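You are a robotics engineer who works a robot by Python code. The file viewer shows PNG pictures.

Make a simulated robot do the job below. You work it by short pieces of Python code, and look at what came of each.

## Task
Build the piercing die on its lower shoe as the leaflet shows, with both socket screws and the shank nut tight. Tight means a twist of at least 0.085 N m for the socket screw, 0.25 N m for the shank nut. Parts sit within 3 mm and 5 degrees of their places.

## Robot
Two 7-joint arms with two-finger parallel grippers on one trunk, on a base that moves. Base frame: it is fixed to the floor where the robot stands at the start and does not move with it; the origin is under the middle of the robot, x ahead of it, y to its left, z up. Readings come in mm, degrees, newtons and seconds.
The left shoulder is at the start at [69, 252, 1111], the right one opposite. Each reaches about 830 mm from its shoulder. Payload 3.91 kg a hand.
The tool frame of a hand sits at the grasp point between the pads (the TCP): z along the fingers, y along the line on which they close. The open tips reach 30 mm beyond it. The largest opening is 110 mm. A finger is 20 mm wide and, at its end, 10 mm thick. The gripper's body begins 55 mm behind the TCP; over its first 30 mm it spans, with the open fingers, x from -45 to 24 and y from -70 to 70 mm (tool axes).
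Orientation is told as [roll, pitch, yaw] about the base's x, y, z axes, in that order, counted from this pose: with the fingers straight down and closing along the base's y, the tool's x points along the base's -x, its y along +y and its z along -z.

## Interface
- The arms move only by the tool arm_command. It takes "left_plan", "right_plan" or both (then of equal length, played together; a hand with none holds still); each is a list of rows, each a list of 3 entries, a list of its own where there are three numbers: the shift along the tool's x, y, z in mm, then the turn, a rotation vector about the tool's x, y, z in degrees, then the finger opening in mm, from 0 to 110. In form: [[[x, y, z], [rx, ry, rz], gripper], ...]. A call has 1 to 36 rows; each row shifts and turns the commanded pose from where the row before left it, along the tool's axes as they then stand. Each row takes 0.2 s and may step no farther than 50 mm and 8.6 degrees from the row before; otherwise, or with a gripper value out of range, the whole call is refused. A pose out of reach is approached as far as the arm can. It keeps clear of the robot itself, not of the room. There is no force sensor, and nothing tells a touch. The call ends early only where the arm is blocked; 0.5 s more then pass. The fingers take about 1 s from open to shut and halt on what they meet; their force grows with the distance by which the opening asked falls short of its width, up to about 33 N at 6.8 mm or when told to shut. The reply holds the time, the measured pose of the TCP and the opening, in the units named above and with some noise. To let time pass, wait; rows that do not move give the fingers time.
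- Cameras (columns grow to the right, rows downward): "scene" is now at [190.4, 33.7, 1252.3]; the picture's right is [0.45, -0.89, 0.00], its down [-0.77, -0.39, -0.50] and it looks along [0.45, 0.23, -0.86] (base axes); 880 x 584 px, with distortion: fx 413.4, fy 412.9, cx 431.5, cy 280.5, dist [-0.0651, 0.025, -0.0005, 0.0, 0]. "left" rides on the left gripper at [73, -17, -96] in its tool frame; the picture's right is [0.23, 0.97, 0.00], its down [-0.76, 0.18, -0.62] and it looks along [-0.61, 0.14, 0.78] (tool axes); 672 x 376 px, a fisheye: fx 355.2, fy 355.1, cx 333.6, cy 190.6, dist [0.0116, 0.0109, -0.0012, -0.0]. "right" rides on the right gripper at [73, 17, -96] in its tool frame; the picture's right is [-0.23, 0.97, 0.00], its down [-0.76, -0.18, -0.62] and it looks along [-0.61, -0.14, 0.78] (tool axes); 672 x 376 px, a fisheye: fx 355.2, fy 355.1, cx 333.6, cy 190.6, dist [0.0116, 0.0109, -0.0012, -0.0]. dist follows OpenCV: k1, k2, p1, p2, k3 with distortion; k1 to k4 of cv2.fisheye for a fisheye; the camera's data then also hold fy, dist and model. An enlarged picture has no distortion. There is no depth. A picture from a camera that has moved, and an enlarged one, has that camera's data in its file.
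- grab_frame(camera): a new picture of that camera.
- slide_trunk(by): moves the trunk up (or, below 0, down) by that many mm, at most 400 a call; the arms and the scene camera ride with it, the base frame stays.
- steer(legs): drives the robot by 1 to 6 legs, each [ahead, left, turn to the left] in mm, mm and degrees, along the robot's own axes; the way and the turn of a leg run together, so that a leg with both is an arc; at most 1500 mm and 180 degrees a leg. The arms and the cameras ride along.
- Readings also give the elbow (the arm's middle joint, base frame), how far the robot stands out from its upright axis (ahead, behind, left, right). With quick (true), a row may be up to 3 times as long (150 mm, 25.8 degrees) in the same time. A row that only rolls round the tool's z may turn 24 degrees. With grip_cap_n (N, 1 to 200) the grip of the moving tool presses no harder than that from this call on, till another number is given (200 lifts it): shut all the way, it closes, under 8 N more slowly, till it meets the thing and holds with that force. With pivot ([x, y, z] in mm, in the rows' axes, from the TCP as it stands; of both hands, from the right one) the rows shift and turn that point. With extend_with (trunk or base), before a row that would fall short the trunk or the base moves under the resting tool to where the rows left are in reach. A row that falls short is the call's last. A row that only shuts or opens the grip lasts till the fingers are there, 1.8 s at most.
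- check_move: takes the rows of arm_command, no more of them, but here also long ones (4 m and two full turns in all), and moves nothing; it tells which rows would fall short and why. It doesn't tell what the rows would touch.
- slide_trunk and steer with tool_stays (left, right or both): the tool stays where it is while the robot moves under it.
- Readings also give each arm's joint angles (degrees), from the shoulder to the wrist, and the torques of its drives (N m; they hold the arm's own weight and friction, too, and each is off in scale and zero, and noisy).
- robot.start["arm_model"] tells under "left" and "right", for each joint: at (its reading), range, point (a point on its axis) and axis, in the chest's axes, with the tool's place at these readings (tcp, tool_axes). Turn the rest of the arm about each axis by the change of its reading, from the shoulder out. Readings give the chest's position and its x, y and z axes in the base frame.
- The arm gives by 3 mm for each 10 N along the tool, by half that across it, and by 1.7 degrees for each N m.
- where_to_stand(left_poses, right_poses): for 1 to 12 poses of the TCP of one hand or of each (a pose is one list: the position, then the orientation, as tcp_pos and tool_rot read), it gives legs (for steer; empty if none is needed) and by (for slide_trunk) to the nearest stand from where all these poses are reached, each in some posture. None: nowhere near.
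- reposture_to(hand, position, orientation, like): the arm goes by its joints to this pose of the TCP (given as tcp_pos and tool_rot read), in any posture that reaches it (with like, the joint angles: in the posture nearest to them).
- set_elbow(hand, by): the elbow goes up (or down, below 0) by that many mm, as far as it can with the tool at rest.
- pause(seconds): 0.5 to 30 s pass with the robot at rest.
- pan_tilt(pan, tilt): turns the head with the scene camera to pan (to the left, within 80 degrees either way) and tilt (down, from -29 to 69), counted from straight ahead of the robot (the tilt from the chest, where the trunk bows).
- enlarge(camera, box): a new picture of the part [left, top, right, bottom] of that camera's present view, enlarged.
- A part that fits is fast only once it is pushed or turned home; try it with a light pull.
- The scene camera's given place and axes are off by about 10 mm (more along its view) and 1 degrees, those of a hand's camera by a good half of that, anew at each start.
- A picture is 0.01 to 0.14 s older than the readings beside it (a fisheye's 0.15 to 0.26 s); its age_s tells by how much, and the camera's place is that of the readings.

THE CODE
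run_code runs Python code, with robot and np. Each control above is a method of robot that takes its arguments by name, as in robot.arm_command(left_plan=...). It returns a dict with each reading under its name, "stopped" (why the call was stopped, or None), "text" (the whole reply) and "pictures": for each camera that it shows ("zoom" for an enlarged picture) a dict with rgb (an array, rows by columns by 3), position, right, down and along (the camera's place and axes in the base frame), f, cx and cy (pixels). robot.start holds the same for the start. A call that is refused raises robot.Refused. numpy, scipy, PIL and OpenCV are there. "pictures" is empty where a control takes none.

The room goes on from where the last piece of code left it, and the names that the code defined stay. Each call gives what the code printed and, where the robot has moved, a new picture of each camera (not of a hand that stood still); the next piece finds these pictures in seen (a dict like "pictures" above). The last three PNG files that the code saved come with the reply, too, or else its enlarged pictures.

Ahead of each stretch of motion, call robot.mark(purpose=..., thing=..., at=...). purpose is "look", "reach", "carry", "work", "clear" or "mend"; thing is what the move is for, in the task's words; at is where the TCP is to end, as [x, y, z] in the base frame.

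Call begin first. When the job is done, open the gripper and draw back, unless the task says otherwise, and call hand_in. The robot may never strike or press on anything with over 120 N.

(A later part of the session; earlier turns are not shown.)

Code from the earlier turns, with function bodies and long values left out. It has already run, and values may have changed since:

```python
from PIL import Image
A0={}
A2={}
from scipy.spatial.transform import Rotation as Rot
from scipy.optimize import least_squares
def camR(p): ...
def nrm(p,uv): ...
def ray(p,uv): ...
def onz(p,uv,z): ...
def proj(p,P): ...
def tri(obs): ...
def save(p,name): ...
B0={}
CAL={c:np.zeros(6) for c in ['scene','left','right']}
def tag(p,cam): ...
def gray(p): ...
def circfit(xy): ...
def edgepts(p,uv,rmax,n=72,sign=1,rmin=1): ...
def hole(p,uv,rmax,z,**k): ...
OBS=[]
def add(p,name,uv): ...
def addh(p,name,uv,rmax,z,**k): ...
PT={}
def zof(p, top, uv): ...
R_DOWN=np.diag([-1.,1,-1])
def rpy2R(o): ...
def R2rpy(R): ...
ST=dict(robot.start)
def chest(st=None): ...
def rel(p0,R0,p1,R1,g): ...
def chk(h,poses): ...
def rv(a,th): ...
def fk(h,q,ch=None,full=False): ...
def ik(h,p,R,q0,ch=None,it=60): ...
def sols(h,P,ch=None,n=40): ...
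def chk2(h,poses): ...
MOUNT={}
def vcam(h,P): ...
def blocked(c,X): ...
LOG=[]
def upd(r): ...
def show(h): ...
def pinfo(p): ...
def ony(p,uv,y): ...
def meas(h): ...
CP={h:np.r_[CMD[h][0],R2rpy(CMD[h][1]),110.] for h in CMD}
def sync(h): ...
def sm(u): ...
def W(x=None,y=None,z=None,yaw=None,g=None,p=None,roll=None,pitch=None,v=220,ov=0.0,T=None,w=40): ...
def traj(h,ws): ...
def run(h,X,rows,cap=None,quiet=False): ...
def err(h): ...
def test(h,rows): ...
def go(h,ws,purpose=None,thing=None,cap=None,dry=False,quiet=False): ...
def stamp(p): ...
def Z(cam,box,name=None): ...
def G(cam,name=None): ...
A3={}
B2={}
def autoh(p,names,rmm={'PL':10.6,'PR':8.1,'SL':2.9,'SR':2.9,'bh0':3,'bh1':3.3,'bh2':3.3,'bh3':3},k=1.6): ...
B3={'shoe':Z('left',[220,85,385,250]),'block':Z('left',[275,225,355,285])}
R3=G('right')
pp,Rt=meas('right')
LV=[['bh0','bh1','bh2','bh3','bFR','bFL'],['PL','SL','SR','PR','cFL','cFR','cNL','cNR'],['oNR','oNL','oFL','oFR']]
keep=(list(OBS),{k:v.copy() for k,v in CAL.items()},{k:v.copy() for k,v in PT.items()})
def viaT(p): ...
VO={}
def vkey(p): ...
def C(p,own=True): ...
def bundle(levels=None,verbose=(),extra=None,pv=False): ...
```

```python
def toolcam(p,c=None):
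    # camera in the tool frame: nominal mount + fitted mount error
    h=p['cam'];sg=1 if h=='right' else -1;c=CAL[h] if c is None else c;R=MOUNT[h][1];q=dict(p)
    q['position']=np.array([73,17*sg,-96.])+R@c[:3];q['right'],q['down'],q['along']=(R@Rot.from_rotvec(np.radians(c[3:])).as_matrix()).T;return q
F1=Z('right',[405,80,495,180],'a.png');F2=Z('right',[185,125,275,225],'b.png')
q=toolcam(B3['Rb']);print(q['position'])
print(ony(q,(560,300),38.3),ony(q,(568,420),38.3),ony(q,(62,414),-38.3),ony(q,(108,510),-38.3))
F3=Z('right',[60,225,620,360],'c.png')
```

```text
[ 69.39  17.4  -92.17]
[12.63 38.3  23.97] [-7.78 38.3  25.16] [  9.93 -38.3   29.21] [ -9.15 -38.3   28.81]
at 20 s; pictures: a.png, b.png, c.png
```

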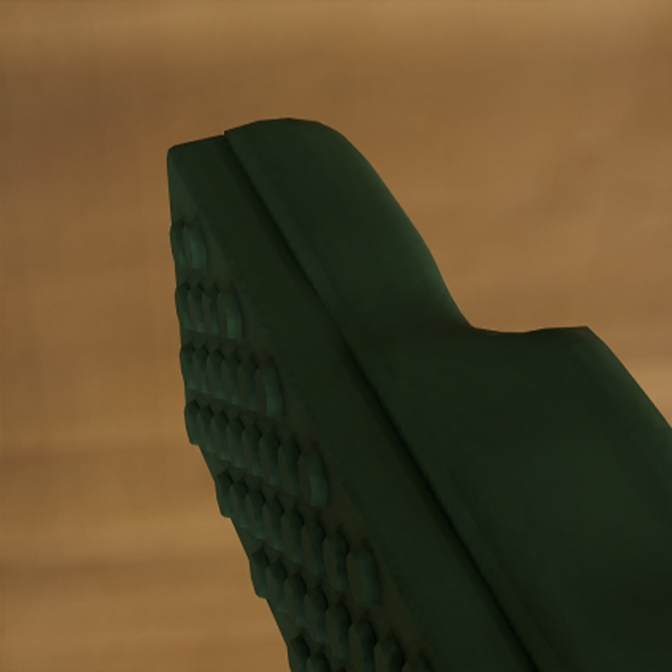

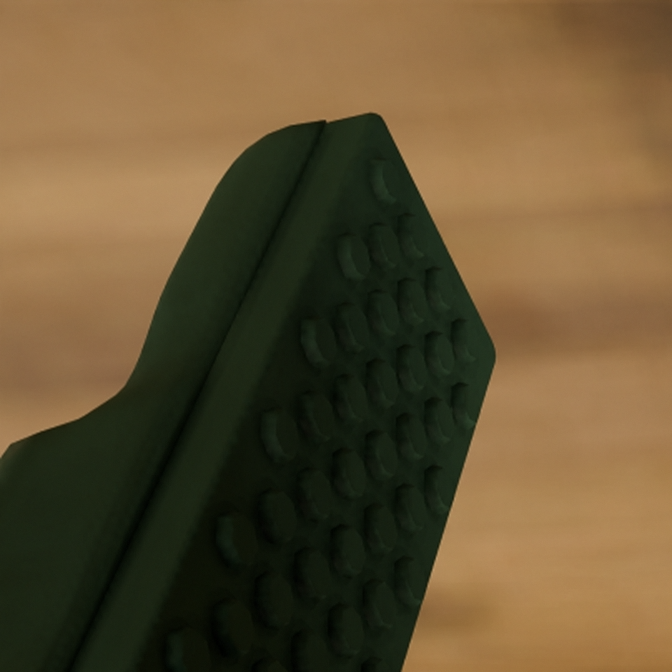

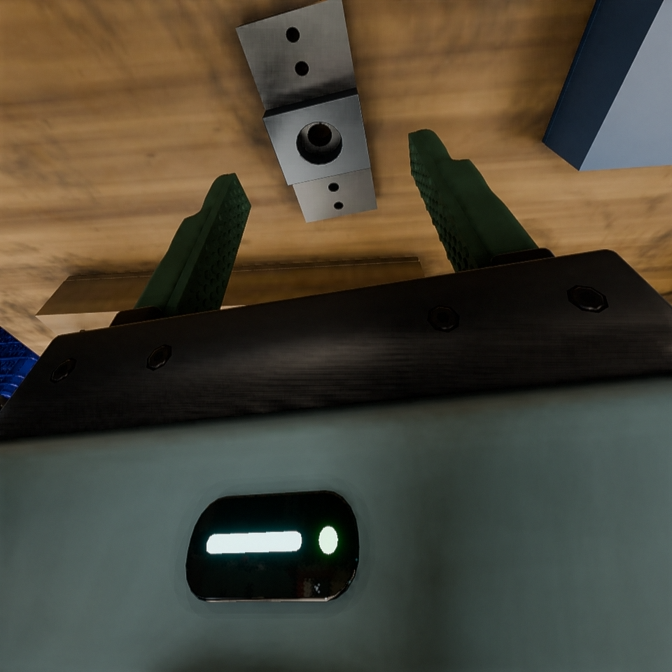

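```python
def fitfinger(h,obs,w,dl):
    def f(c3):
        c=np.r_[c3,CAL[h][3:]];return np.concatenate([proj(toolcam(p,c),[sx*10,sy*(w/2+dl),30])-uv for p,uv,sx,sy in obs])
    o=least_squares(f,CAL[h][:3]);return o.x,o.fun
FO=[(F1,(166,146),1,1),(F2,(378,110),1,-1),(F2,(498,356),-1,-1)]
for dl in (0,0.5,1.0):
    c3,e=fitfinger('right',FO,76.6,dl);q=toolcam(B3['Rb'],np.r_[c3,CAL['right'][3:]])
    print(dl,c3,e,q['position'])
    # block in tool frame by resection on its holes
    o=[(n,uv) for p,n,uv in OBS if p is B3['Rb']]
    Cw=C(B3['Rb']);Rw=camR(Cw);ctr=(PT['bh1']+PT['bh2'])/2
    toT=lambda X:q['position']+camR(q)@Rw.T@(X-Cw['position'])
    print('  centre',toT(ctr),'axis',toT(PT['bh3'])-toT(PT['bh0']))
pp,Rt=meas('right');print('by reading',Rt.T@(ctr-pp),ctr)
```

```text
0 [ 0.91 -0.08  7.16] [-1.39 -1.64 -1.14 -2.27  2.82  4.33] [ 68.51  16.89 -90.35]
  centre [-1.65 -2.52 75.86] axis [-102.32   -0.19   -0.27]
0.5 [0.92 0.21 5.47] [-0.71 -0.73 -0.81 -1.32  1.68  2.26] [ 69.31  17.08 -91.85]
  centre [-0.85 -2.33 74.36] axis [-102.32   -0.19   -0.27]
1.0 [0.93 0.51 3.78] [-0.05  0.17 -0.48 -0.4   0.58  0.24] [ 70.11  17.28 -93.36]
  centre [-0.05 -2.13 72.86] axis [-102.32   -0.19   -0.27]
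by reading [-1.74 -2.1  73.61] [457.96 -61.53 860.48]
at 20 s; pictures: none, as the robot has not moved
```

```python
def grip(h,g,cap=None,n=1,quiet=False):
    rows=[[[0,0,0],[0,0,0],float(g)]]*n;X=np.tile(CP[h],(n,1));X[:,6]=g
    return run(h,X,rows,cap,quiet)
sync('right')
go('right',[W(457.3,-61.9,882.7,yaw=18.1,roll=0,pitch=0,g=62,v=120)],'reach','die block')
R4=G('right');B4={'open':Z('right',[215,20,455,260],'a.png')}
print({n:proj(C(B4['open']),PT[n]).round().tolist() for n in ['bh0','bh1','bh2','bh3']})
```

```text
right [457.7, -64.6, 883.4] [0.0, -0.2, 18.1] w 61.7 q [81.6, 81.9, -57.9, 138.8, 82.5, -90.2, 61.2] tau [8.38, 6.75, 7.25, 1.41, 0.16, -0.08, 0.1] stopped None t 21.6
  meas-cmd [ 0.4  -2.7   0.7   0.06 -0.19  0.  ]
{'bh0': [246.0, 7.0], 'bh1': [281.0, 136.0], 'bh2': [392.0, 542.0], 'bh3': [408.0, 599.0]}
at 22 s; pictures: scene, right, a.png
```

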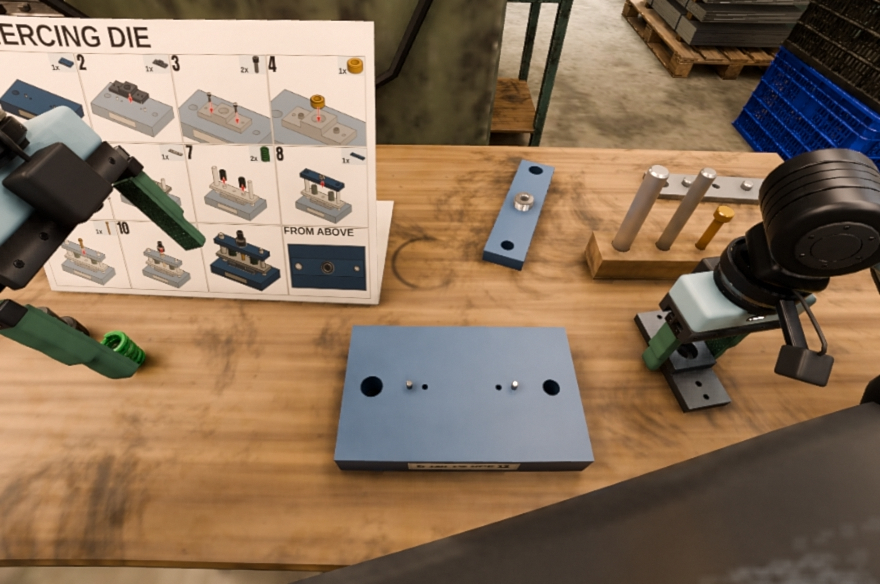

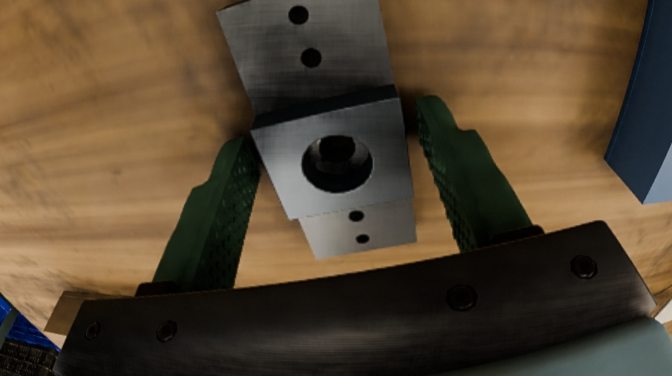

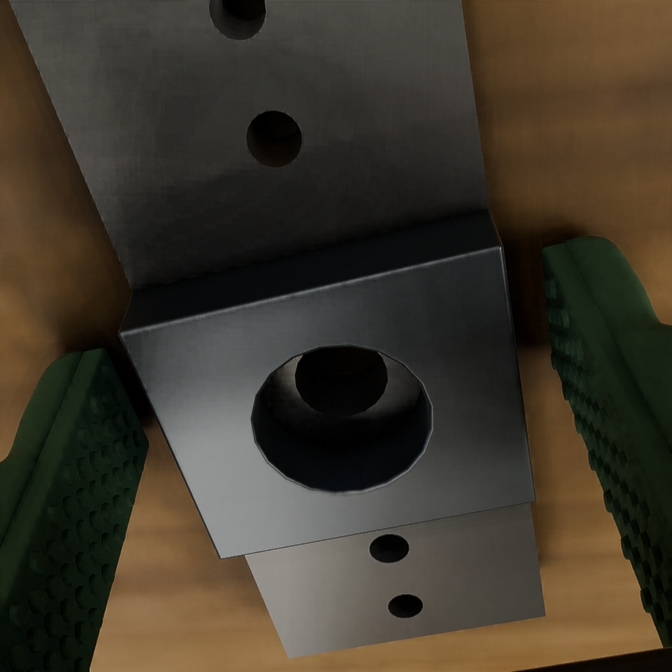

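```python
addh(B4['open'],'bh1',(274,138),38,860.5);addh(B4['open'],'bh2',(389,548),26,860.5);addh(B4['open'],'bh3',(405,606),24,860.5)
add(B4['open'],'bFR',(290,658));add(B4['open'],'bFL',(546,616))
B4['o2']=Z('right',[265,0,345,60]);autoh(B4['o2'],['bh0'])
def ex(P,cal): 
    q=toolcam(F1,cal['right'])
    return np.r_[(np.linalg.norm(P['PL']-P['PR'])-176)/0.05,(q['position']-[70,17.25,-93.2])/[0.7,0.3,0.9]]
bundle(verbose=['PL','PR','bh0','bh3'],extra=ex,pv=True)
def totool(p,X):
    q=toolcam(p);Cw=C(p);return q['position']+(np.asarray(X)-Cw['position'])@(camR(q)@camR(Cw).T).T
ctr=(PT['bh1']+PT['bh2'])/2;pp,Rt=meas('right')
print(totool(B4['open'],ctr),totool(B4['open'],PT['bh3'])-totool(B4['open'],PT['bh0']),'by reading',Rt.T@(ctr-pp))
```

```text
bh1 right [273.7  139.07] d=7.03 e=0.02
bh2 right [388.77 548.32] d=6.97 e=0.02
bh3 right [404.95 605.87] d=6.45 e=0.02
bh0 right [294.26 221.84] d=6.56 e=0.01
scene [ -9.29   6.45 -11.95   0.68   0.38  -0.45] +- [0.56 0.87 0.76 0.08 0.07 0.07]
left [ 2.   -3.4  -2.17  0.45  0.27  0.36] +- [0.69 1.05 0.97 0.11 0.12 0.12]
right [ 1.12  0.38  4.54 -0.15 -0.34  0.7 ] +- [0.31 0.69 0.71 0.14 0.11 0.1 ]
scene [ 190.4   33.7 1252.3] [-0.02  0.14 -0.14 -0.01  0.   -0.  ]
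scene [ 205.6  -21.7 1263.2] [-0.1  -0.06  0.03 -0.   -0.03 -0.01]
right [ 225.4 -387.6 1200.7] [ 0.08 -0.14 -0.01  0.02  0.02 -0.06]
left [ 336.   291.7 1246.8] [-0.04 -0.44 -0.25  0.05 -0.04  0.02]
scene [ 204.5   56.4 1285.7] [ 0.01 -0.06  0.03  0.02 -0.   -0.  ]
scene [ 210.1  177.1 1259.1] [ 0.09 -0.    0.06 -0.01  0.03  0.02]
right [ 380.4  -75.6 1147.7] [-0.6   0.16  0.71 -0.04 -0.07  0.04]
left [ 200.6  515.2 1247.4] [-0.   -0.13 -0.02  0.03 -0.    0.  ]
left [ 317.5  524.7 1100.2] [ 0.1   0.48  0.22 -0.04  0.06  0.01]
right [ 382.7  -66.6 1030. ] [ 0.55  0.37 -1.3  -0.05  0.07 -0.02]
right [383.7 -70.9 979.3] [ 0.85 -0.47  0.85  0.06 -0.05  0.1 ]
PL [356.09 265.44 886.1 ] +- [0.5  0.47 0.92] res [0.1  0.12 0.03 0.03 0.02 0.05]
PR [383.16  91.52 886.1 ] +- [0.5  0.47 0.92] res [0.03 0.04 0.01 0.07 0.04 0.02 0.04 0.06]
bh0 [408.79 -77.5  861.94] +- [0.61 0.5  0.95] res [0.01 0.01 0.05 0.03 0.01 0.  ]
bh3 [505.84 -45.84 861.94] +- [0.65 0.56 0.96] res [0.05 0.08 0.01 0.04 0.02 0.05 0.02 0.02]
rms 0.30790067772641116
[ 1.02  2.12 20.73] [-102.08   -0.23    0.43] by reading [-0.47  2.9  21.46]
at 22 s; pictures: 116_zoom.png
```

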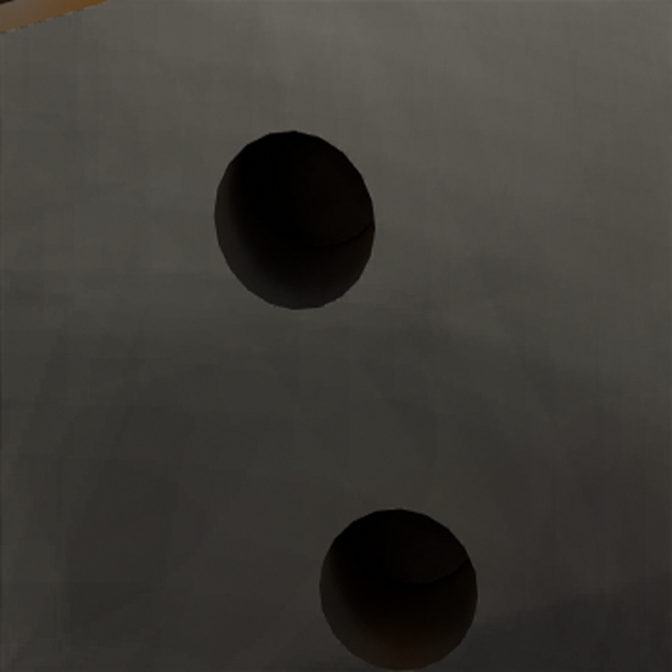

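```python
robot.mark(purpose='reach',thing='die block',at=ST['right_tcp_pos'])
grip('right',0)
SC=(PT['SL']+PT['SR'])/2;d=PT['PL']-PT['PR'];SYAW=np.degrees(np.arctan2(d[1],d[0]));U=np.array([np.cos(np.radians(SYAW)),np.sin(np.radians(SYAW)),0]);V=np.array([U[1],-U[0],0]);print(SC,SYAW,(PT['PL']+PT['PR'])/2)
sync('right')
go('right',[W(z=965,v=150),W(p=SC[:2],yaw=SYAW,roll=0,pitch=0,ov=0.35),W(z=940,v=80,ov=0.5)],'carry','die block')
R5=G('right');B5={'all':Z('right',[200,0,470,270],'a.png'),'L':Z('left',[225,100,375,250],'b.png')}
```

```text
right [457.7, -64.7, 883.5] [0.1, -0.3, 18.2] w 49.8 q [81.6, 82.0, -57.9, 138.9, 82.6, -90.1, 61.1] tau [8.07, 5.91, 6.88, 1.11, 0.03, -0.31, 0.06] stopped None t 22.8
  meas-cmd [ 0.4  -2.8   0.8   0.19 -0.25  0.1 ]
[369.64 178.49 886.09] 98.84704240912767 [369.63 178.48 886.1 ]
right [372.0, 180.3, 944.5] [-0.1, 0.1, 98.9] w 0.0 q [114.7, 29.2, -80.3, 128.2, 91.7, -98.6, 23.8] tau [11.03, -1.18, 3.38, 0.21, 0.02, 0.38, 0.1] stopped None t 27.1
  meas-cmd [ 2.36  1.81  4.5  -0.08 -0.11  0.05]
at 27 s; pictures: scene, right, a.png, b.png
```

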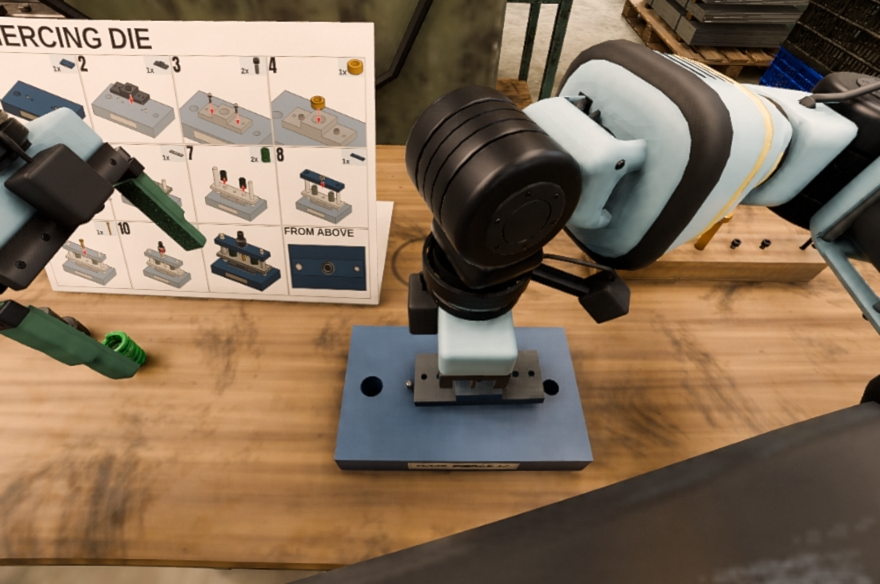

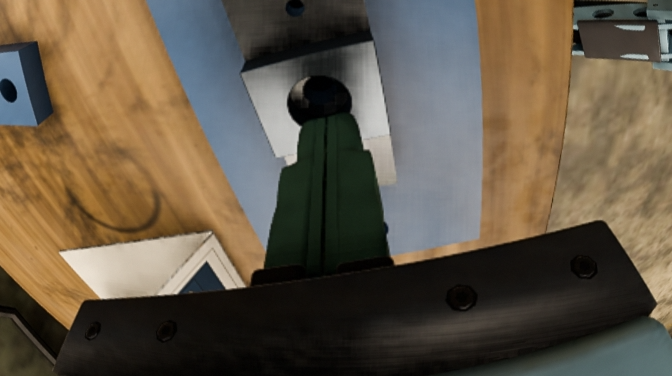

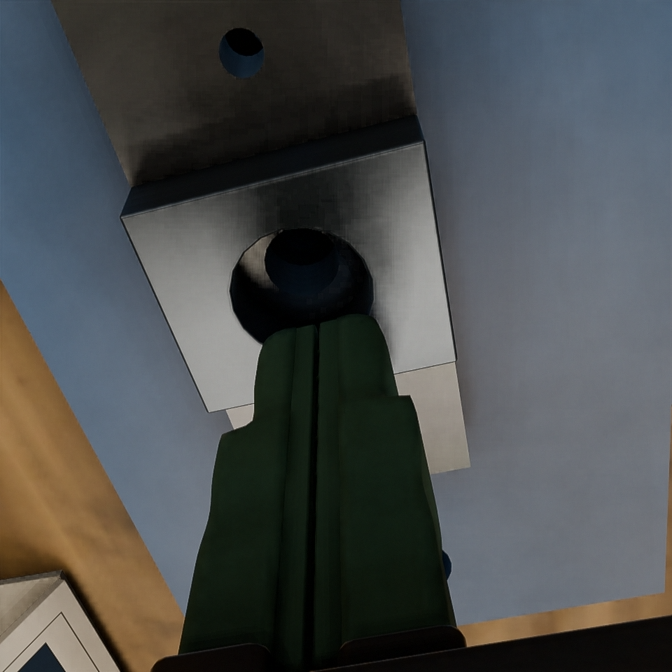

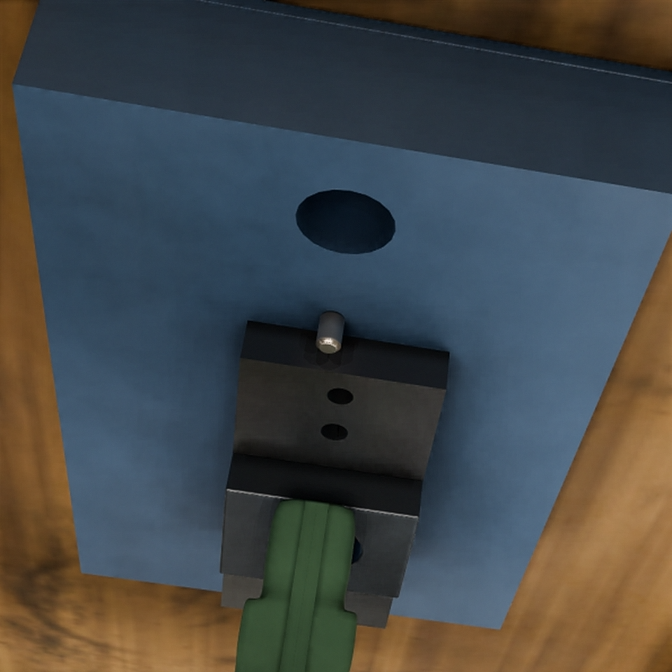

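```python
print(ST['right_elbow'],ST['chest position']);print(LOG[-1]['text'][:200])
M1={'S':Z('scene',[395,335,575,425],'a.png'),'R':Z('right',[215,0,415,60],'b.png'),'L':Z('left',[255,160,335,245],'c.png')}
X,rows=traj('right',[W(z=965,v=150)]);print(rows[:2])
```

```text
[514.2, -89.5, 1089.8] [59.6, 133.8, 1118.8]
time: 27.1
left_tcp_pos: [343.7, 425.8, 1036.5]
left_tool_rot: [0.0, -20.1, -84.1]
left_grip_width: 110.0
left_joint angles: [111.8, 44.4, -61.6, 114.5, 107.3, -97.1, -34.8]
left_joint torques: [16.64
[[[0.0, 0.0, -12.5], [0.0, 0.0, 0.0], 0.0], [[0.0, 0.0, -12.5], [0.0, 0.0, 0.0], 0.0]]
at 27 s; pictures: a.png, b.png, c.png
```

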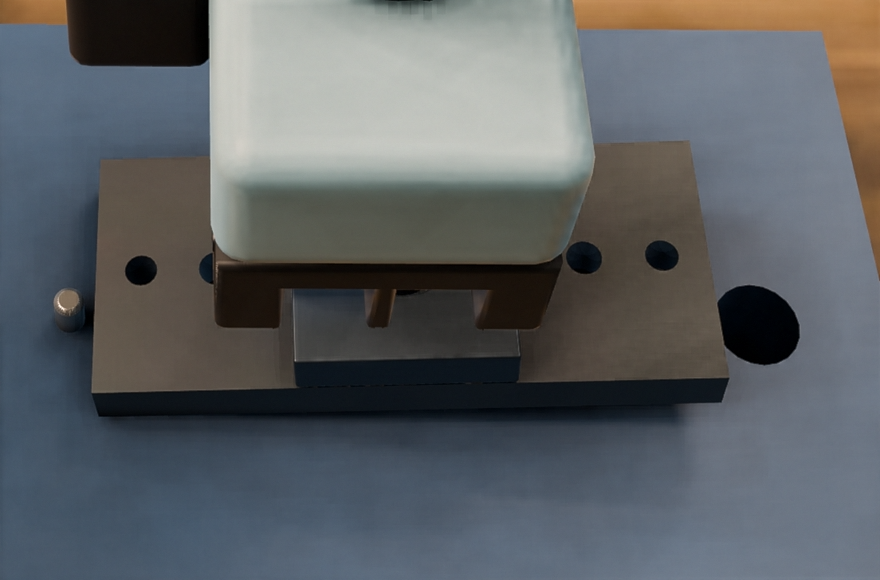

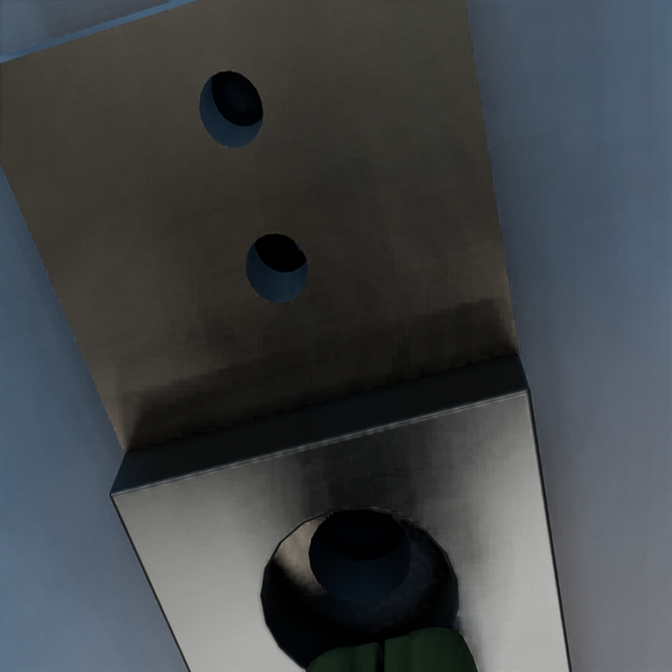

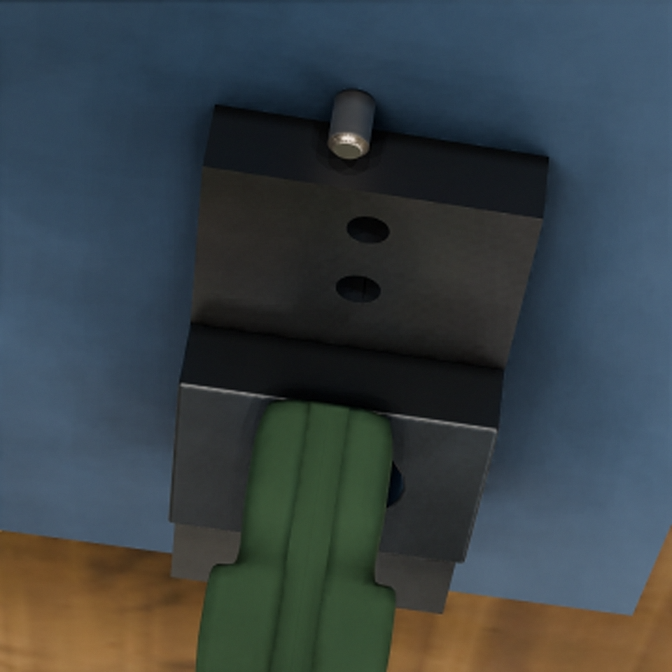

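```python
def withoff(p,o):
    c=CAL[p['cam']]+o;R=camR(p);q=dict(p);q['position']=np.array(p['position'])+R@c[:3]
    q['right'],q['down'],q['along']=(R@Rot.from_rotvec(np.radians(c[3:])).as_matrix()).T;return q
def opose(x): return x[:3],Rot.from_euler('ZYX',x[[5,4,3]],degrees=True).as_matrix()
def fitobj(oobs,wobs,x0,prior=None,keep=True,verbose=True):
    """oobs: (pic, local point, uv, sigma px); wobs: (pic, world point, uv, sigma px)"""
    vs=list(dict.fromkeys(vkey(o[0]) for o in list(oobs)+list(wobs)));x0=np.array(x0,float)
    prior=np.array(prior if prior is not None else [50,50,50,20,20,20],float)
    pv=np.array([[.4,.4,.4,.06,.06,.06] if v[0]=='scene' else [.8,.8,.8,.12,.12,.12] for v in vs])
    def parts(x):
        t,R=opose(x[:6]);vo=x[6:].reshape(-1,6);r=[]
        for p,X,uv,s in oobs: r.append((proj(withoff(p,vo[vs.index(vkey(p))]),t+R@np.array(X,float))-uv)/s)
        for p,X,uv,s in wobs: r.append((proj(withoff(p,vo[vs.index(vkey(p))]),X)-uv)/s)
        return np.array(r),vo
    def f(x):
        r,vo=parts(x);return np.r_[r.ravel(),(vo/pv).ravel(),(x[:6]-x0)/prior]
    o=least_squares(f,np.r_[x0,np.zeros(6*len(vs))],loss='soft_l1',f_scale=2,x_scale='jac')
    r,vo=parts(o.x);sd=np.sqrt(np.diag(np.linalg.pinv(o.jac.T@o.jac)))
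    if keep:
        for v,a in zip(vs,vo): VO[v]=a.copy()
    if verbose: print('pose',o.x[:6],'+-',sd[:6],'\n res',np.linalg.norm(r,axis=1),'\n views',[(v[0],a) for v,a in zip(vs,vo)])
    return o.x[:6]
def H(p,uv,rmax,z,**k):
    u,r,e=hole(p,uv,rmax,z,**k);print('  hole',u,'d=%.2f e=%.2f'%(2*r,e));return u
def inshoe(X):
    d=np.asarray(X)-SC;return np.stack([d@U,d@V,d[...,2]],-1)
oo=[(M1['S'],(51,0,12),H(M1['S'],(141,270),22,899),.5),(M1['S'],(-36,0,12),H(M1['S'],(584,257),24,906),.5),(M1['S'],(-51,0,12),H(M1['S'],(661,255),22,907),.5),
 (M1['S'],(60,25,12),(92,392),1.5),(M1['S'],(-60,25,12),(728,378),1.5),(M1['S'],(-60,-25,12),(689,141),1.5),(M1['S'],(60,-25,12),(101,160),1.5),
 (M1['L'],(51,0,12),H(M1['L'],(368,229),28,899),.5),(M1['L'],(36,0,12),H(M1['L'],(358,289),28,900),.5),(M1['L'],(60,25,0),(215,104),1.5),(M1['L'],(60,-25,0),(549,157),1.5),(M1['L'],(-60,25,12),(171,577),1.5),(M1['L'],(-60,-25,12),(444,613),1.5),
 (M1['R'],(-51,0,12),(231,109),1.5),(M1['R'],(-36,0,12),(277,268),1.5),(M1['R'],(-20.7,-24.7,24),(111,495),2),(M1['R'],(-20.7,24.7,24),(528,391),2)]
ww=[(B5['L'],PT['PL'],H(B5['L'],(345,221),60,886),.5),(B5['L'],PT['cNL'],(14,85),1.5),(B5['L'],PT['cNR'],(81,573),1.5),(B5['L'],PT['cFR'],(501,629),1.5),(M1['S'],PT['cFR'],(822,32),1.5)]
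xb=fitobj(oo,ww,[*(SC-14*U+[0,0,5]),0,5,SYAW]);print(inshoe(xb[:3]))
```

```text
hole [140.61 269.94] d=6.30 e=0.06
  hole [583.52 257.23] d=6.94 e=0.06
  hole [661.41 255.07] d=6.46 e=0.06
  hole [367.43 229.63] d=7.15 e=0.19
  hole [357.69 288.8 ] d=7.73 e=0.19
  hole [345.19 222.38] d=22.20 e=0.04
pose [376.27 163.88 891.62   0.03   5.39  98.57] +- [0.16 0.3  0.24 0.3  0.13 0.08] 
 res [0.63 0.21 0.28 0.53 1.05 0.58 0.67 0.44 0.33 0.29 0.88 0.58 0.96 0.17 0.29 1.03 0.93 0.86 1.14 0.3  1.46 0.82] 
 views [('scene', array([-0.05, -0.07,  0.12,  0.01, -0.03, -0.02])), ('left', array([ 1.13, -0.01,  0.2 ,  0.11, -0.06,  0.13])), ('right', array([ 0.36,  2.18, -0.47, -0.06,  0.02, -0.02]))]
[-15.46   4.3    5.52]
at 27 s; pictures: none, as the robot has not moved
```

```python
t,Rb_=opose(xb);tg=t+Rb_@[0,0,31.7];print(tg)
e0=np.array([1.0,1.0,0.5])  # usual tracking offset of the last free pose
go('right',[W(z=952,T=0.4),W(p=(t+Rb_@[0,0,60])[:2]-e0[:2],g=64,pitch=5.39,yaw=98.57,T=1.2,ov=0.3)],'mend','die block')
M2={'R':Z('right',[200,0,470,240],'a.png')}
```

```text
[375.84 166.82 923.18]
right [375.9, 168.1, 949.1] [0.1, 5.4, 98.4] w 64.3 q [118.4, 28.6, -83.1, 127.1, 95.7, -100.5, 24.3] tau [15.68, -0.66, 7.46, 0.37, 0.15, -0.23, 0.1] stopped None t 29.0
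  meas-cmd [ 1.44 -0.35 -2.9  -0.02  0.1  -0.18]
at 29 s; pictures: scene, right, a.png
```

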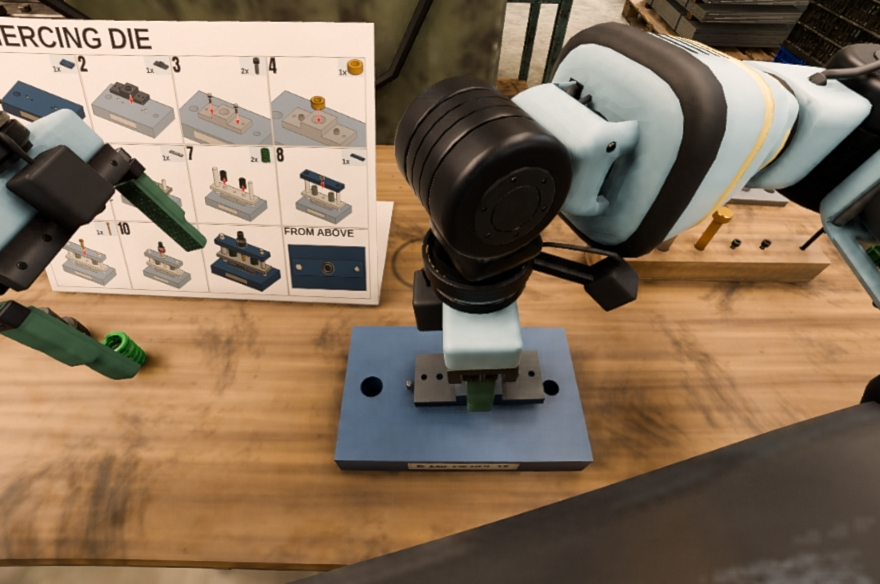

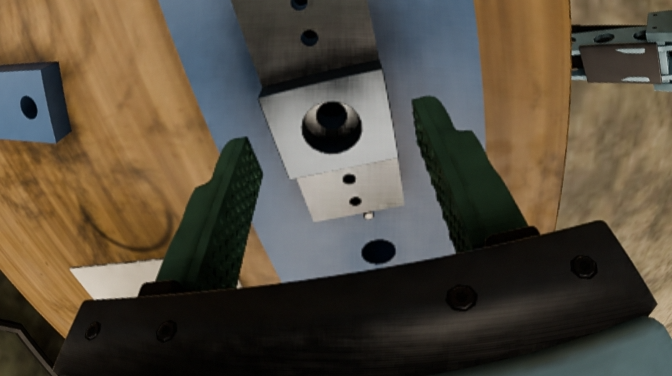

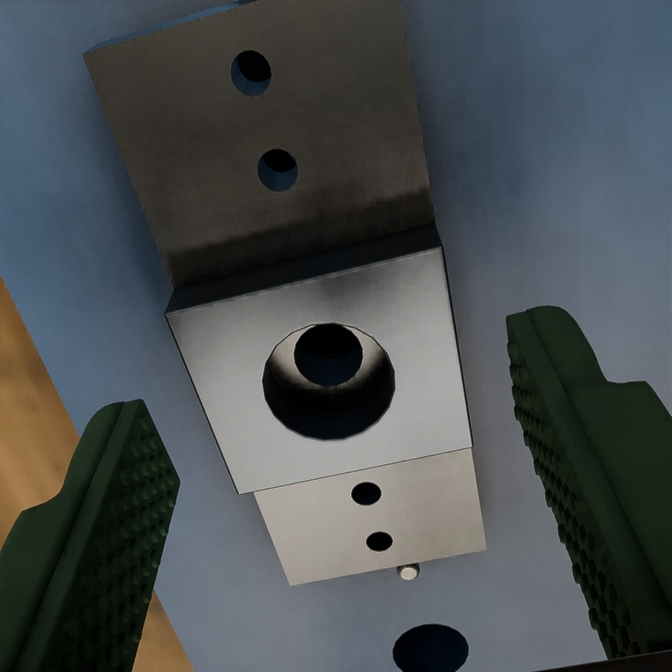

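```python
def fit_tool(obs,x0,prior=None,verbose=True):
    """object pose in a level-like hand frame: origin TCP, x=-tool x, y=tool y, z=-tool z"""
    x0=np.array(x0,float);prior=np.array(prior if prior is not None else [50,50,50,20,20,20],float)
    def parts(x):
        t,R=opose(x);return np.array([(proj(toolcam(p),R_DOWN@(t+R@np.array(X,float)))-uv)/s for p,X,uv,s in obs])
    o=least_squares(lambda x:np.r_[parts(x).ravel(),(x-x0)/prior],x0,loss='soft_l1',f_scale=2,x_scale='jac')
    sd=np.sqrt(np.diag(np.linalg.pinv(o.jac.T@o.jac)))
    if verbose: print('in hand',o.x,'+-',sd,'res',np.linalg.norm(parts(o.x),axis=1))
    return o.x
p=M2['R']
ob=[(p,(-51,0,12),(251,73),1),(p,(-36,0,12),(277.5,170),1),(p,(36,0,12),H(p,(366,493),21,900),.5),(p,(51,0,12),H(p,(379,541),19,899),.5),(p,(60,-25,12),(291,585),1),(p,(60,25,12),(486,550),1),(p,(-60,-25,12),(82,55),1.5),(p,(-20.7,-24.7,24),(166,315),1.5),(p,(-20.7,24.7,24),(443,247),1.5),(p,(20.7,24.7,24),(472,447),1.5),(p,(20.7,-24.7,24),(238,492),1.5)]
xh=fit_tool(ob,[0,0,-58,0,0,0])
pp,Rt=meas('right');print('by reading',R_DOWN@Rt.T@(t-pp))
```

```text
hole [365.76 493.36] d=6.47 e=0.10
  hole [378.93 541.14] d=5.92 e=0.10
in hand [ -1.83   0.21 -59.17   0.06   0.42  -0.16] +- [0.17 0.12 0.33 0.42 0.26 0.09] res [0.66 0.43 0.37 0.18 1.17 0.77 0.96 1.16 1.06 0.25 1.53]
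by reading [  1.19   0.15 -57.63]
at 29 s; pictures: none, as the robot has not moved
```

```python
M2['S']=Z('scene',[400,345,560,425],'a.png');M2['L']=Z('left',[225,110,375,260],'b.png')
from PIL import ImageDraw
def overlay(p,lines,name,q=None,pts=()):
    q=q or C(p);im=Image.fromarray(p['rgb']).convert('RGB');d=ImageDraw.Draw(im)
    cols=['red','yellow','cyan','lime','magenta']
    for i,L in enumerate(lines):
        uv=proj(q,np.array(L,float));d.line([tuple(x) for x in uv],fill=cols[i%5],width=1)
    for X in pts:
        u,v=proj(q,np.array(X,float));d.line([u-5,v,u+5,v],fill='red');d.line([u,v-5,u,v+5],fill='red')
    im.save(name)
def fingers(h):
    pp,Rt=meas(h);w=ST[h+'_grip_width']/2
    return [[pp+Rt@[x,s*(w+dy),z] for x,z in [(-10,-20),(-10,30),(10,30),(10,-20)]] for s in(1,-1) for dy in (0,10)]
overlay(M2['S'],fingers('right')[:2],'a.png',pts=[t+Rb_@np.array(X,float) for X in [(51,0,12),(-51,0,12),(-36,0,12),(60,25,12),(-60,25,12)]])
overlay(M2['L'],fingers('right'),'b.png',pts=[t+Rb_@np.array(X,float) for X in [(51,0,12),(36,0,12)]]+[PT['PL']])
print(vkey(M2['S']),vkey(M1['S']),vkey(M2['L']),vkey(M1['L']))
```

```text
('scene', np.float64(209.9), np.float64(176.8), np.float64(1260.4)) ('scene', np.float64(209.0), np.float64(176.4), np.float64(1260.4)) ('left', np.float64(316.8), np.float64(525.0), np.float64(1099.2)) ('left', np.float64(316.2), np.float64(523.6), np.float64(1100.5))
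at 29 s; pictures: a.png, b.png
```

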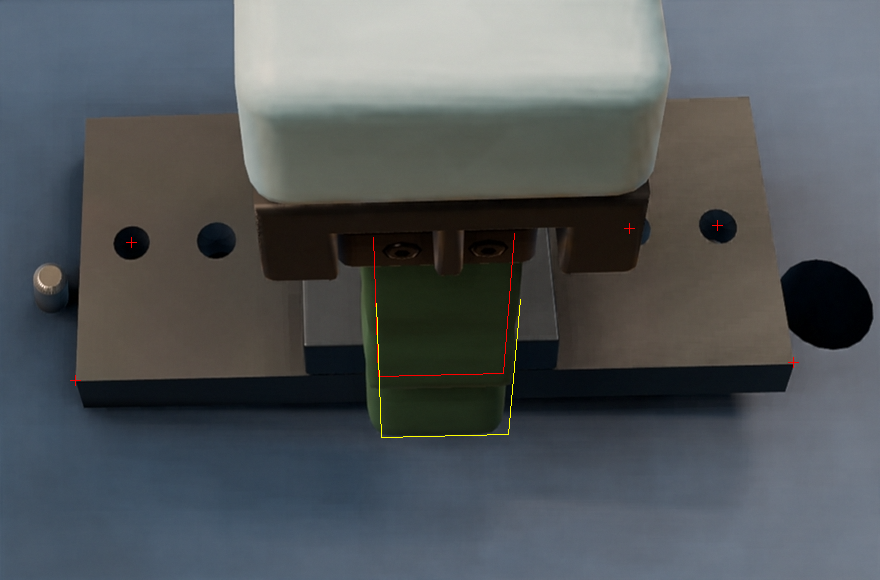

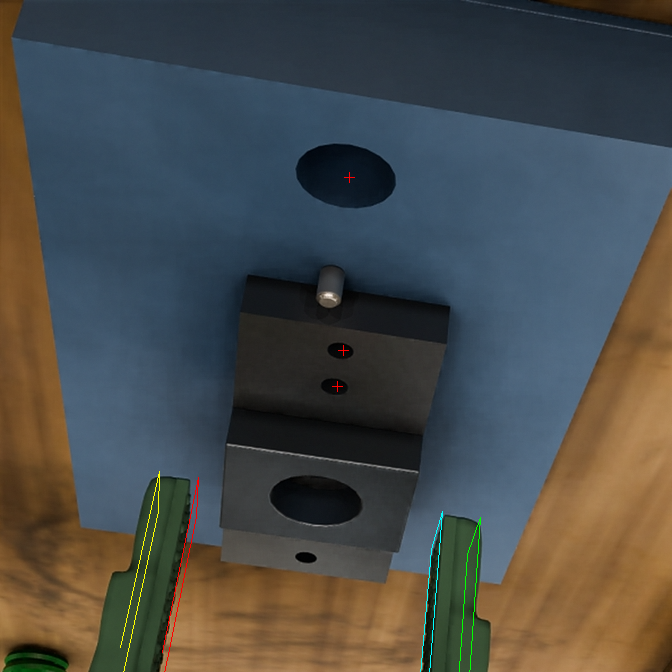

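```python
def hand(h,d):  # shift given in the hand's level-like frame -> base
    return rpy2R(CP[h][3:6])@R_DOWN@np.array(d,float)
tg=CP['right'][:3]+hand('right',[-1.0,0.2,-27.6])
go('right',[W(p=tg,v=70,g=58)],'mend','die block')
grip('right',0)
M3={'R0':Z('right',[215,0,455,260])}
c=CP['right'][:3].copy()
# level the block and bring it over the dowels, 5 mm above them
tg=c+15.46*U-4.3*V-31.8*np.sin(np.radians(5.39))*U;tg[2]=c[2]+(900.5-891.62)
go('right',[W(z=tg[2],pitch=0,yaw=98.57+0.28,T=0.7),W(p=tg[:2],T=0.7,ov=0.3)],'mend','die block')
M3['R1']=Z('right',[215,0,455,260],'b.png');save(M3['R0'],'a.png');M3['L']=Z('left',[225,110,375,260],'c.png')
```

```text
right [375.4, 166.2, 921.8] [0.1, 5.5, 98.4] w 58.1 q [115.5, 29.4, -85.6, 128.1, 91.4, -99.0, 24.2] tau [14.48, -0.6, 7.39, 0.59, 0.05, -0.07, 0.14] stopped None t 30.5
  meas-cmd [ 0.6   1.32 -2.82 -0.12  0.08 -0.18]
right [375.4, 166.4, 921.7] [0.0, 5.5, 98.4] w 49.7 q [115.5, 29.4, -85.6, 128.1, 91.3, -99.0, 24.2] tau [14.76, -0.49, 7.78, 0.54, 0.08, -0.12, 0.08] stopped None t 31.1
  meas-cmd [ 0.6   1.52 -2.92 -0.11 -0.02 -0.17]
right [368.8, 177.6, 931.3] [0.2, 0.2, 98.5] w 49.7 q [115.0, 29.7, -83.1, 129.2, 90.6, -96.1, 24.6] tau [16.97, -0.06, 9.92, 0.45, 0.1, -0.1, 0.12] stopped None t 32.6
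  meas-cmd [ 0.17  1.06 -2.2  -0.23  0.17 -0.35]
at 33 s; pictures: scene, right, b.png, a.png, c.png
```

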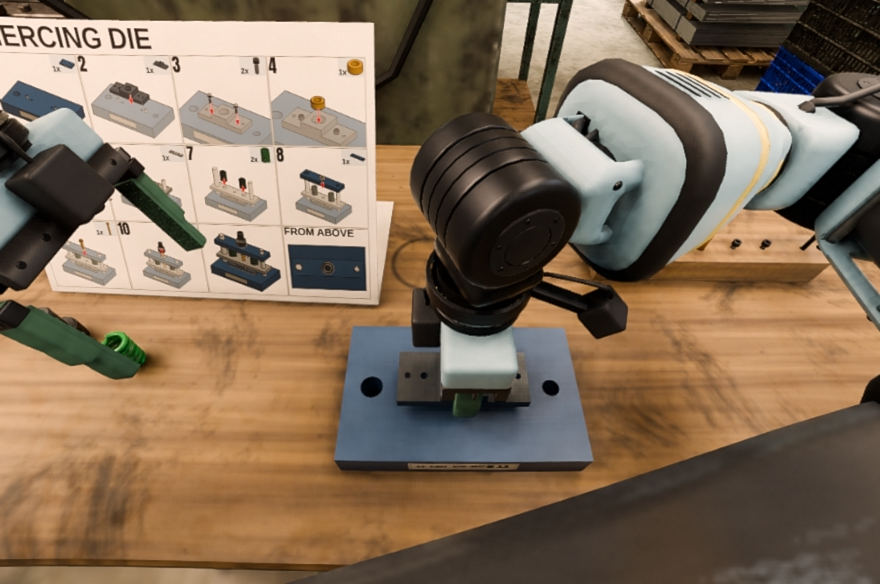

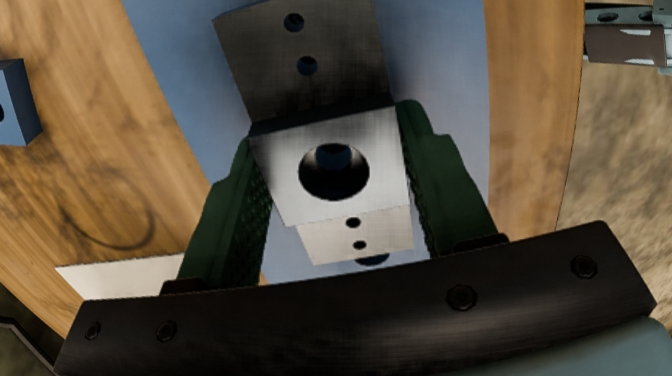

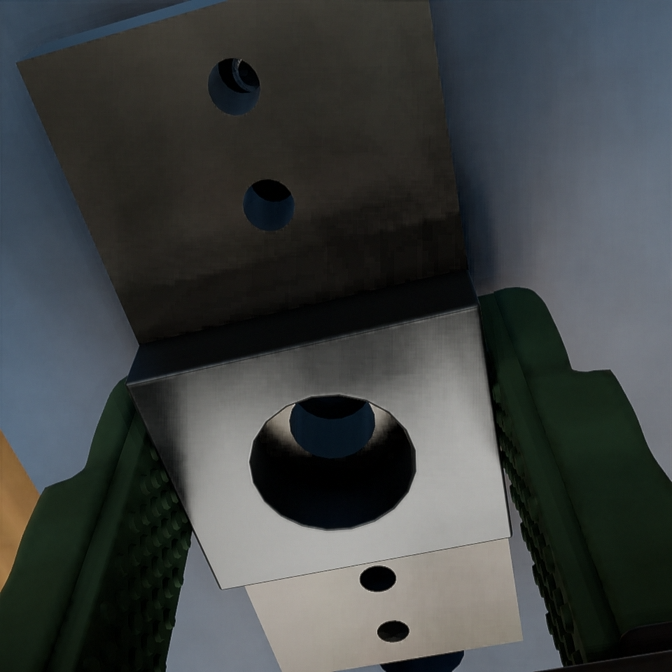

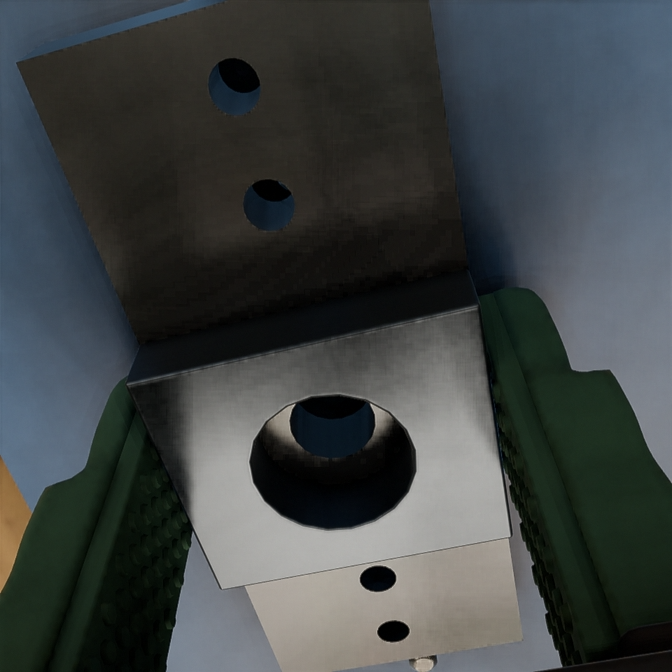

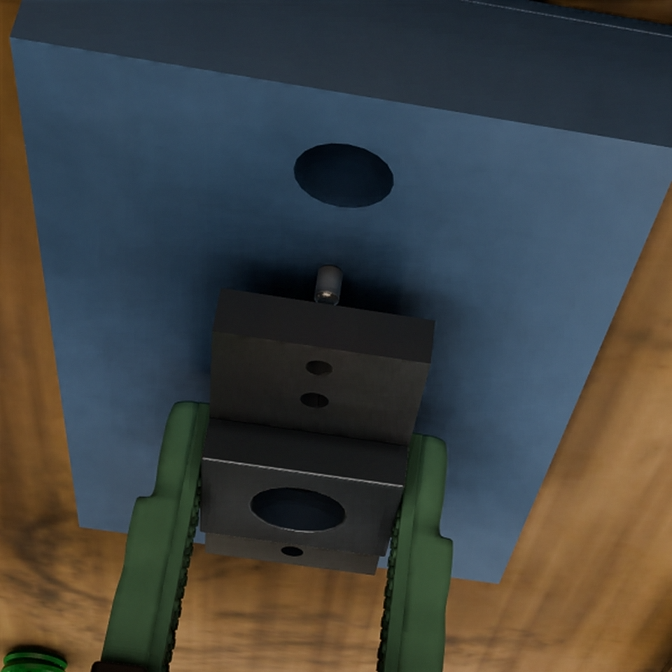

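```python
M3['S']=Z('scene',[350,325,570,440],'a.png');M3['L2']=Z('left',[255,125,335,245],'b.png');M3['R2']=Z('right',[255,0,335,50],'c.png')
xg=np.r_[SC+[0,0,14.4],0,0,SYAW];t,Rb_=opose(xg)
for k in ('S','L2'):
    print(k,[(X,proj(C(M3[k]),t+Rb_@np.array(X,float)).round().tolist()) for X in [(51,0,12),(36,0,12),(-36,0,12),(-51,0,12),(60,25,12),(-60,25,12)]],proj(C(M3[k]),np.array([PT['PL'],PT['PR']])).round().tolist())
```

```text
S [((51, 0, 12), [233.0, 257.0]), ((36, 0, 12), [297.0, 257.0]), ((-36, 0, 12), [604.0, 260.0]), ((-51, 0, 12), [668.0, 260.0]), ((60, 25, 12), [189.0, 359.0]), ((-60, 25, 12), [722.0, 363.0])] [[87.0, 303.0], [798.0, 309.0]]
L2 [((51, 0, 12), [338.0, 372.0]), ((36, 0, 12), [332.0, 412.0]), ((-36, 0, 12), [310.0, 575.0]), ((-51, 0, 12), [306.0, 604.0]), ((60, 25, 12), [201.0, 325.0]), ((-60, 25, 12), [195.0, 605.0])] [[373.0, 133.0], [312.0, 569.0]]
at 33 s; pictures: a.png, b.png, c.png
```

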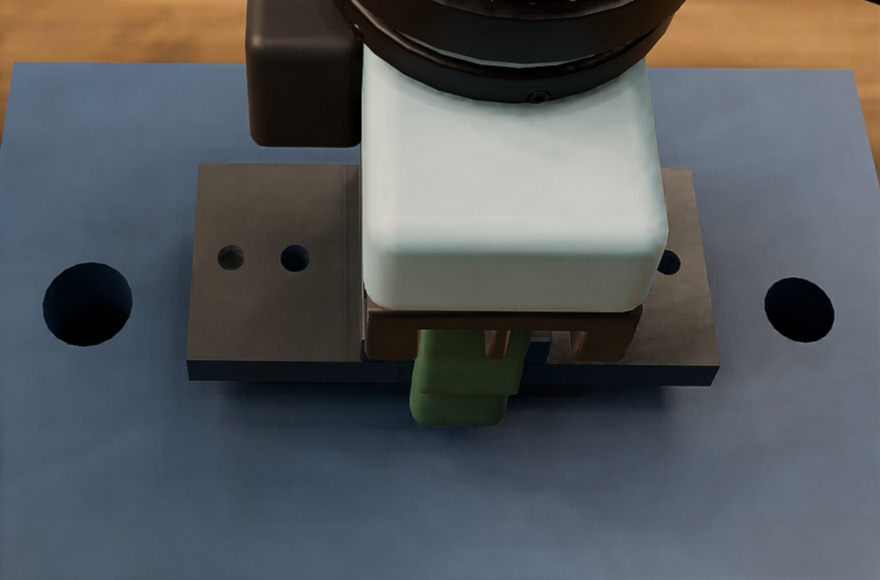

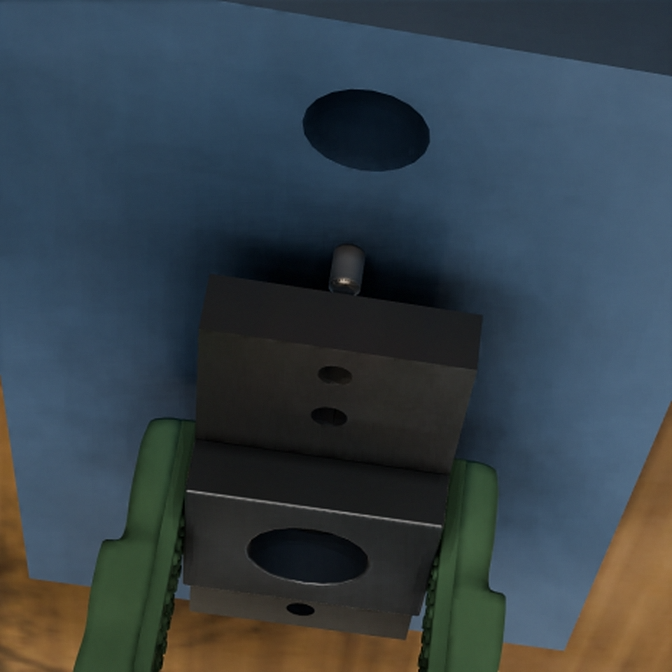

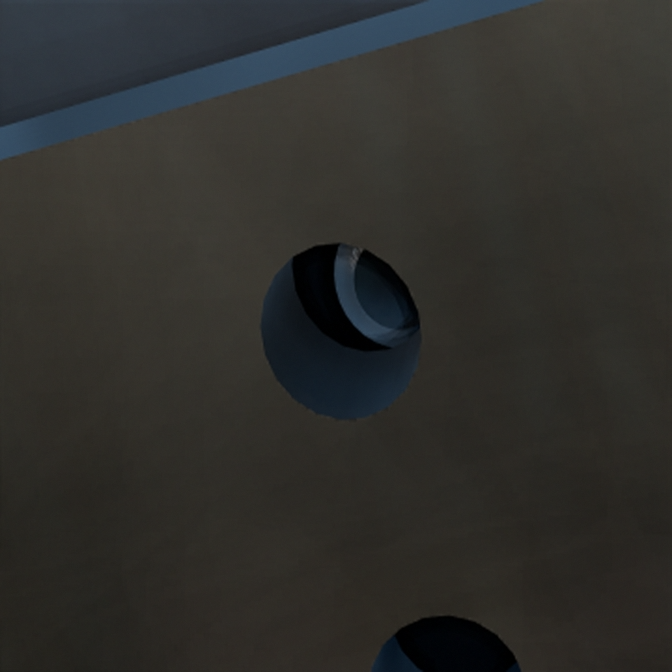

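```python
S_,L_=M3['S'],M3['L2']
def shoe_ref(p,names=('PL','PR'),k=1.25):
    q=C(p);out=[]
    for n in names:
        uv=proj(q,PT[n]);rp={'PL':11,'PR':8.5,'SL':3.1,'SR':3.1}[n]*q['f']/((PT[n]-q['position'])@q['along'])
        out.append((p,PT[n],H(p,uv,rp*k+6,PT[n][2]),.4))
    return out
oo=[(S_,(51,0,12),(230.5,257.5),1),(S_,(36,0,12),H(S_,(294,258),20,912),.5),(S_,(60,25,12),(187,360),1),(S_,(-60,25,12),(719,366),1),(S_,(60,25,0),(189,380),1),(S_,(-60,25,0),(712,386),1),(S_,(60,-25,12),(199,164),1),(S_,(-60,-25,12),(692,169),1),
 (L_,(51,0,12),(335,375),1),(L_,(36,0,12),(329,416),1),(L_,(-51,0,12),H(L_,(300,609),19,912),.6),(L_,(60,25,0),(209,275),1),(L_,(60,-25,0),(482,316),1),(L_,(60,25,12),(199,329),1),(L_,(60,-25,12),(476,371),1),(L_,(-60,25,12),(190,612),1),(L_,(-60,-25,12),(406,639),1)]
ww=shoe_ref(S_)+shoe_ref(L_,['PL'])+[(S_,PT['cFL'],(13,62),1.5),(S_,PT['cFR'],(852,70),1.5),(L_,PT['cNR'],(29,577),1.5),(L_,PT['cFR'],(564,651),1.5)]
xb=fitobj(oo,ww,xg);print(inshoe(xb[:3]),xb[5]-SYAW)
# dowel tops from earlier pictures
print(inshoe(tri([(C(A3['shoe']),(262.5,238.5)),(C(B3['shoe']),(321.5,375)),(C(B0['Lshoe']),(468,157))])[0]),inshoe(tri([(C(A3['shoe']),(590,240)),(C(B3['shoe']),(298.5,547.5)),(C(B2['shoe']),(326,209))])[0]))
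```

```text
hole [294.66 257.82] d=6.81 e=0.05
  hole [300.11 609.  ] d=6.53 e=0.07
  hole [ 87.17 303.22] d=21.98 e=0.05
  hole [798.86 309.09] d=16.99 e=0.04
  hole [365.87 131.04] d=22.16 e=0.05
pose [369.35 178.79 901.55  -0.04   0.09  98.47] +- [0.16 0.12 0.23 0.28 0.11 0.08] 
 res [1.58 2.34 1.59 2.05 0.71 1.33 3.16 1.9  1.39 1.39 0.4  2.83 1.71 2.87 1.32 2.13 0.4  4.31 2.52 5.38 0.83 0.26 2.83 1.99] 
 views [('scene', array([ 0.11, -0.4 ,  0.06, -0.  , -0.  ,  0.06])), ('left', array([0.34, 0.54, 0.76, 0.06, 0.05, 0.32]))]
[ 0.35 -0.24 15.46] -0.37465590282269545
[51.1   0.05  8.53] [-51.09   0.23   8.44]
at 33 s; pictures: none, as the robot has not moved
```

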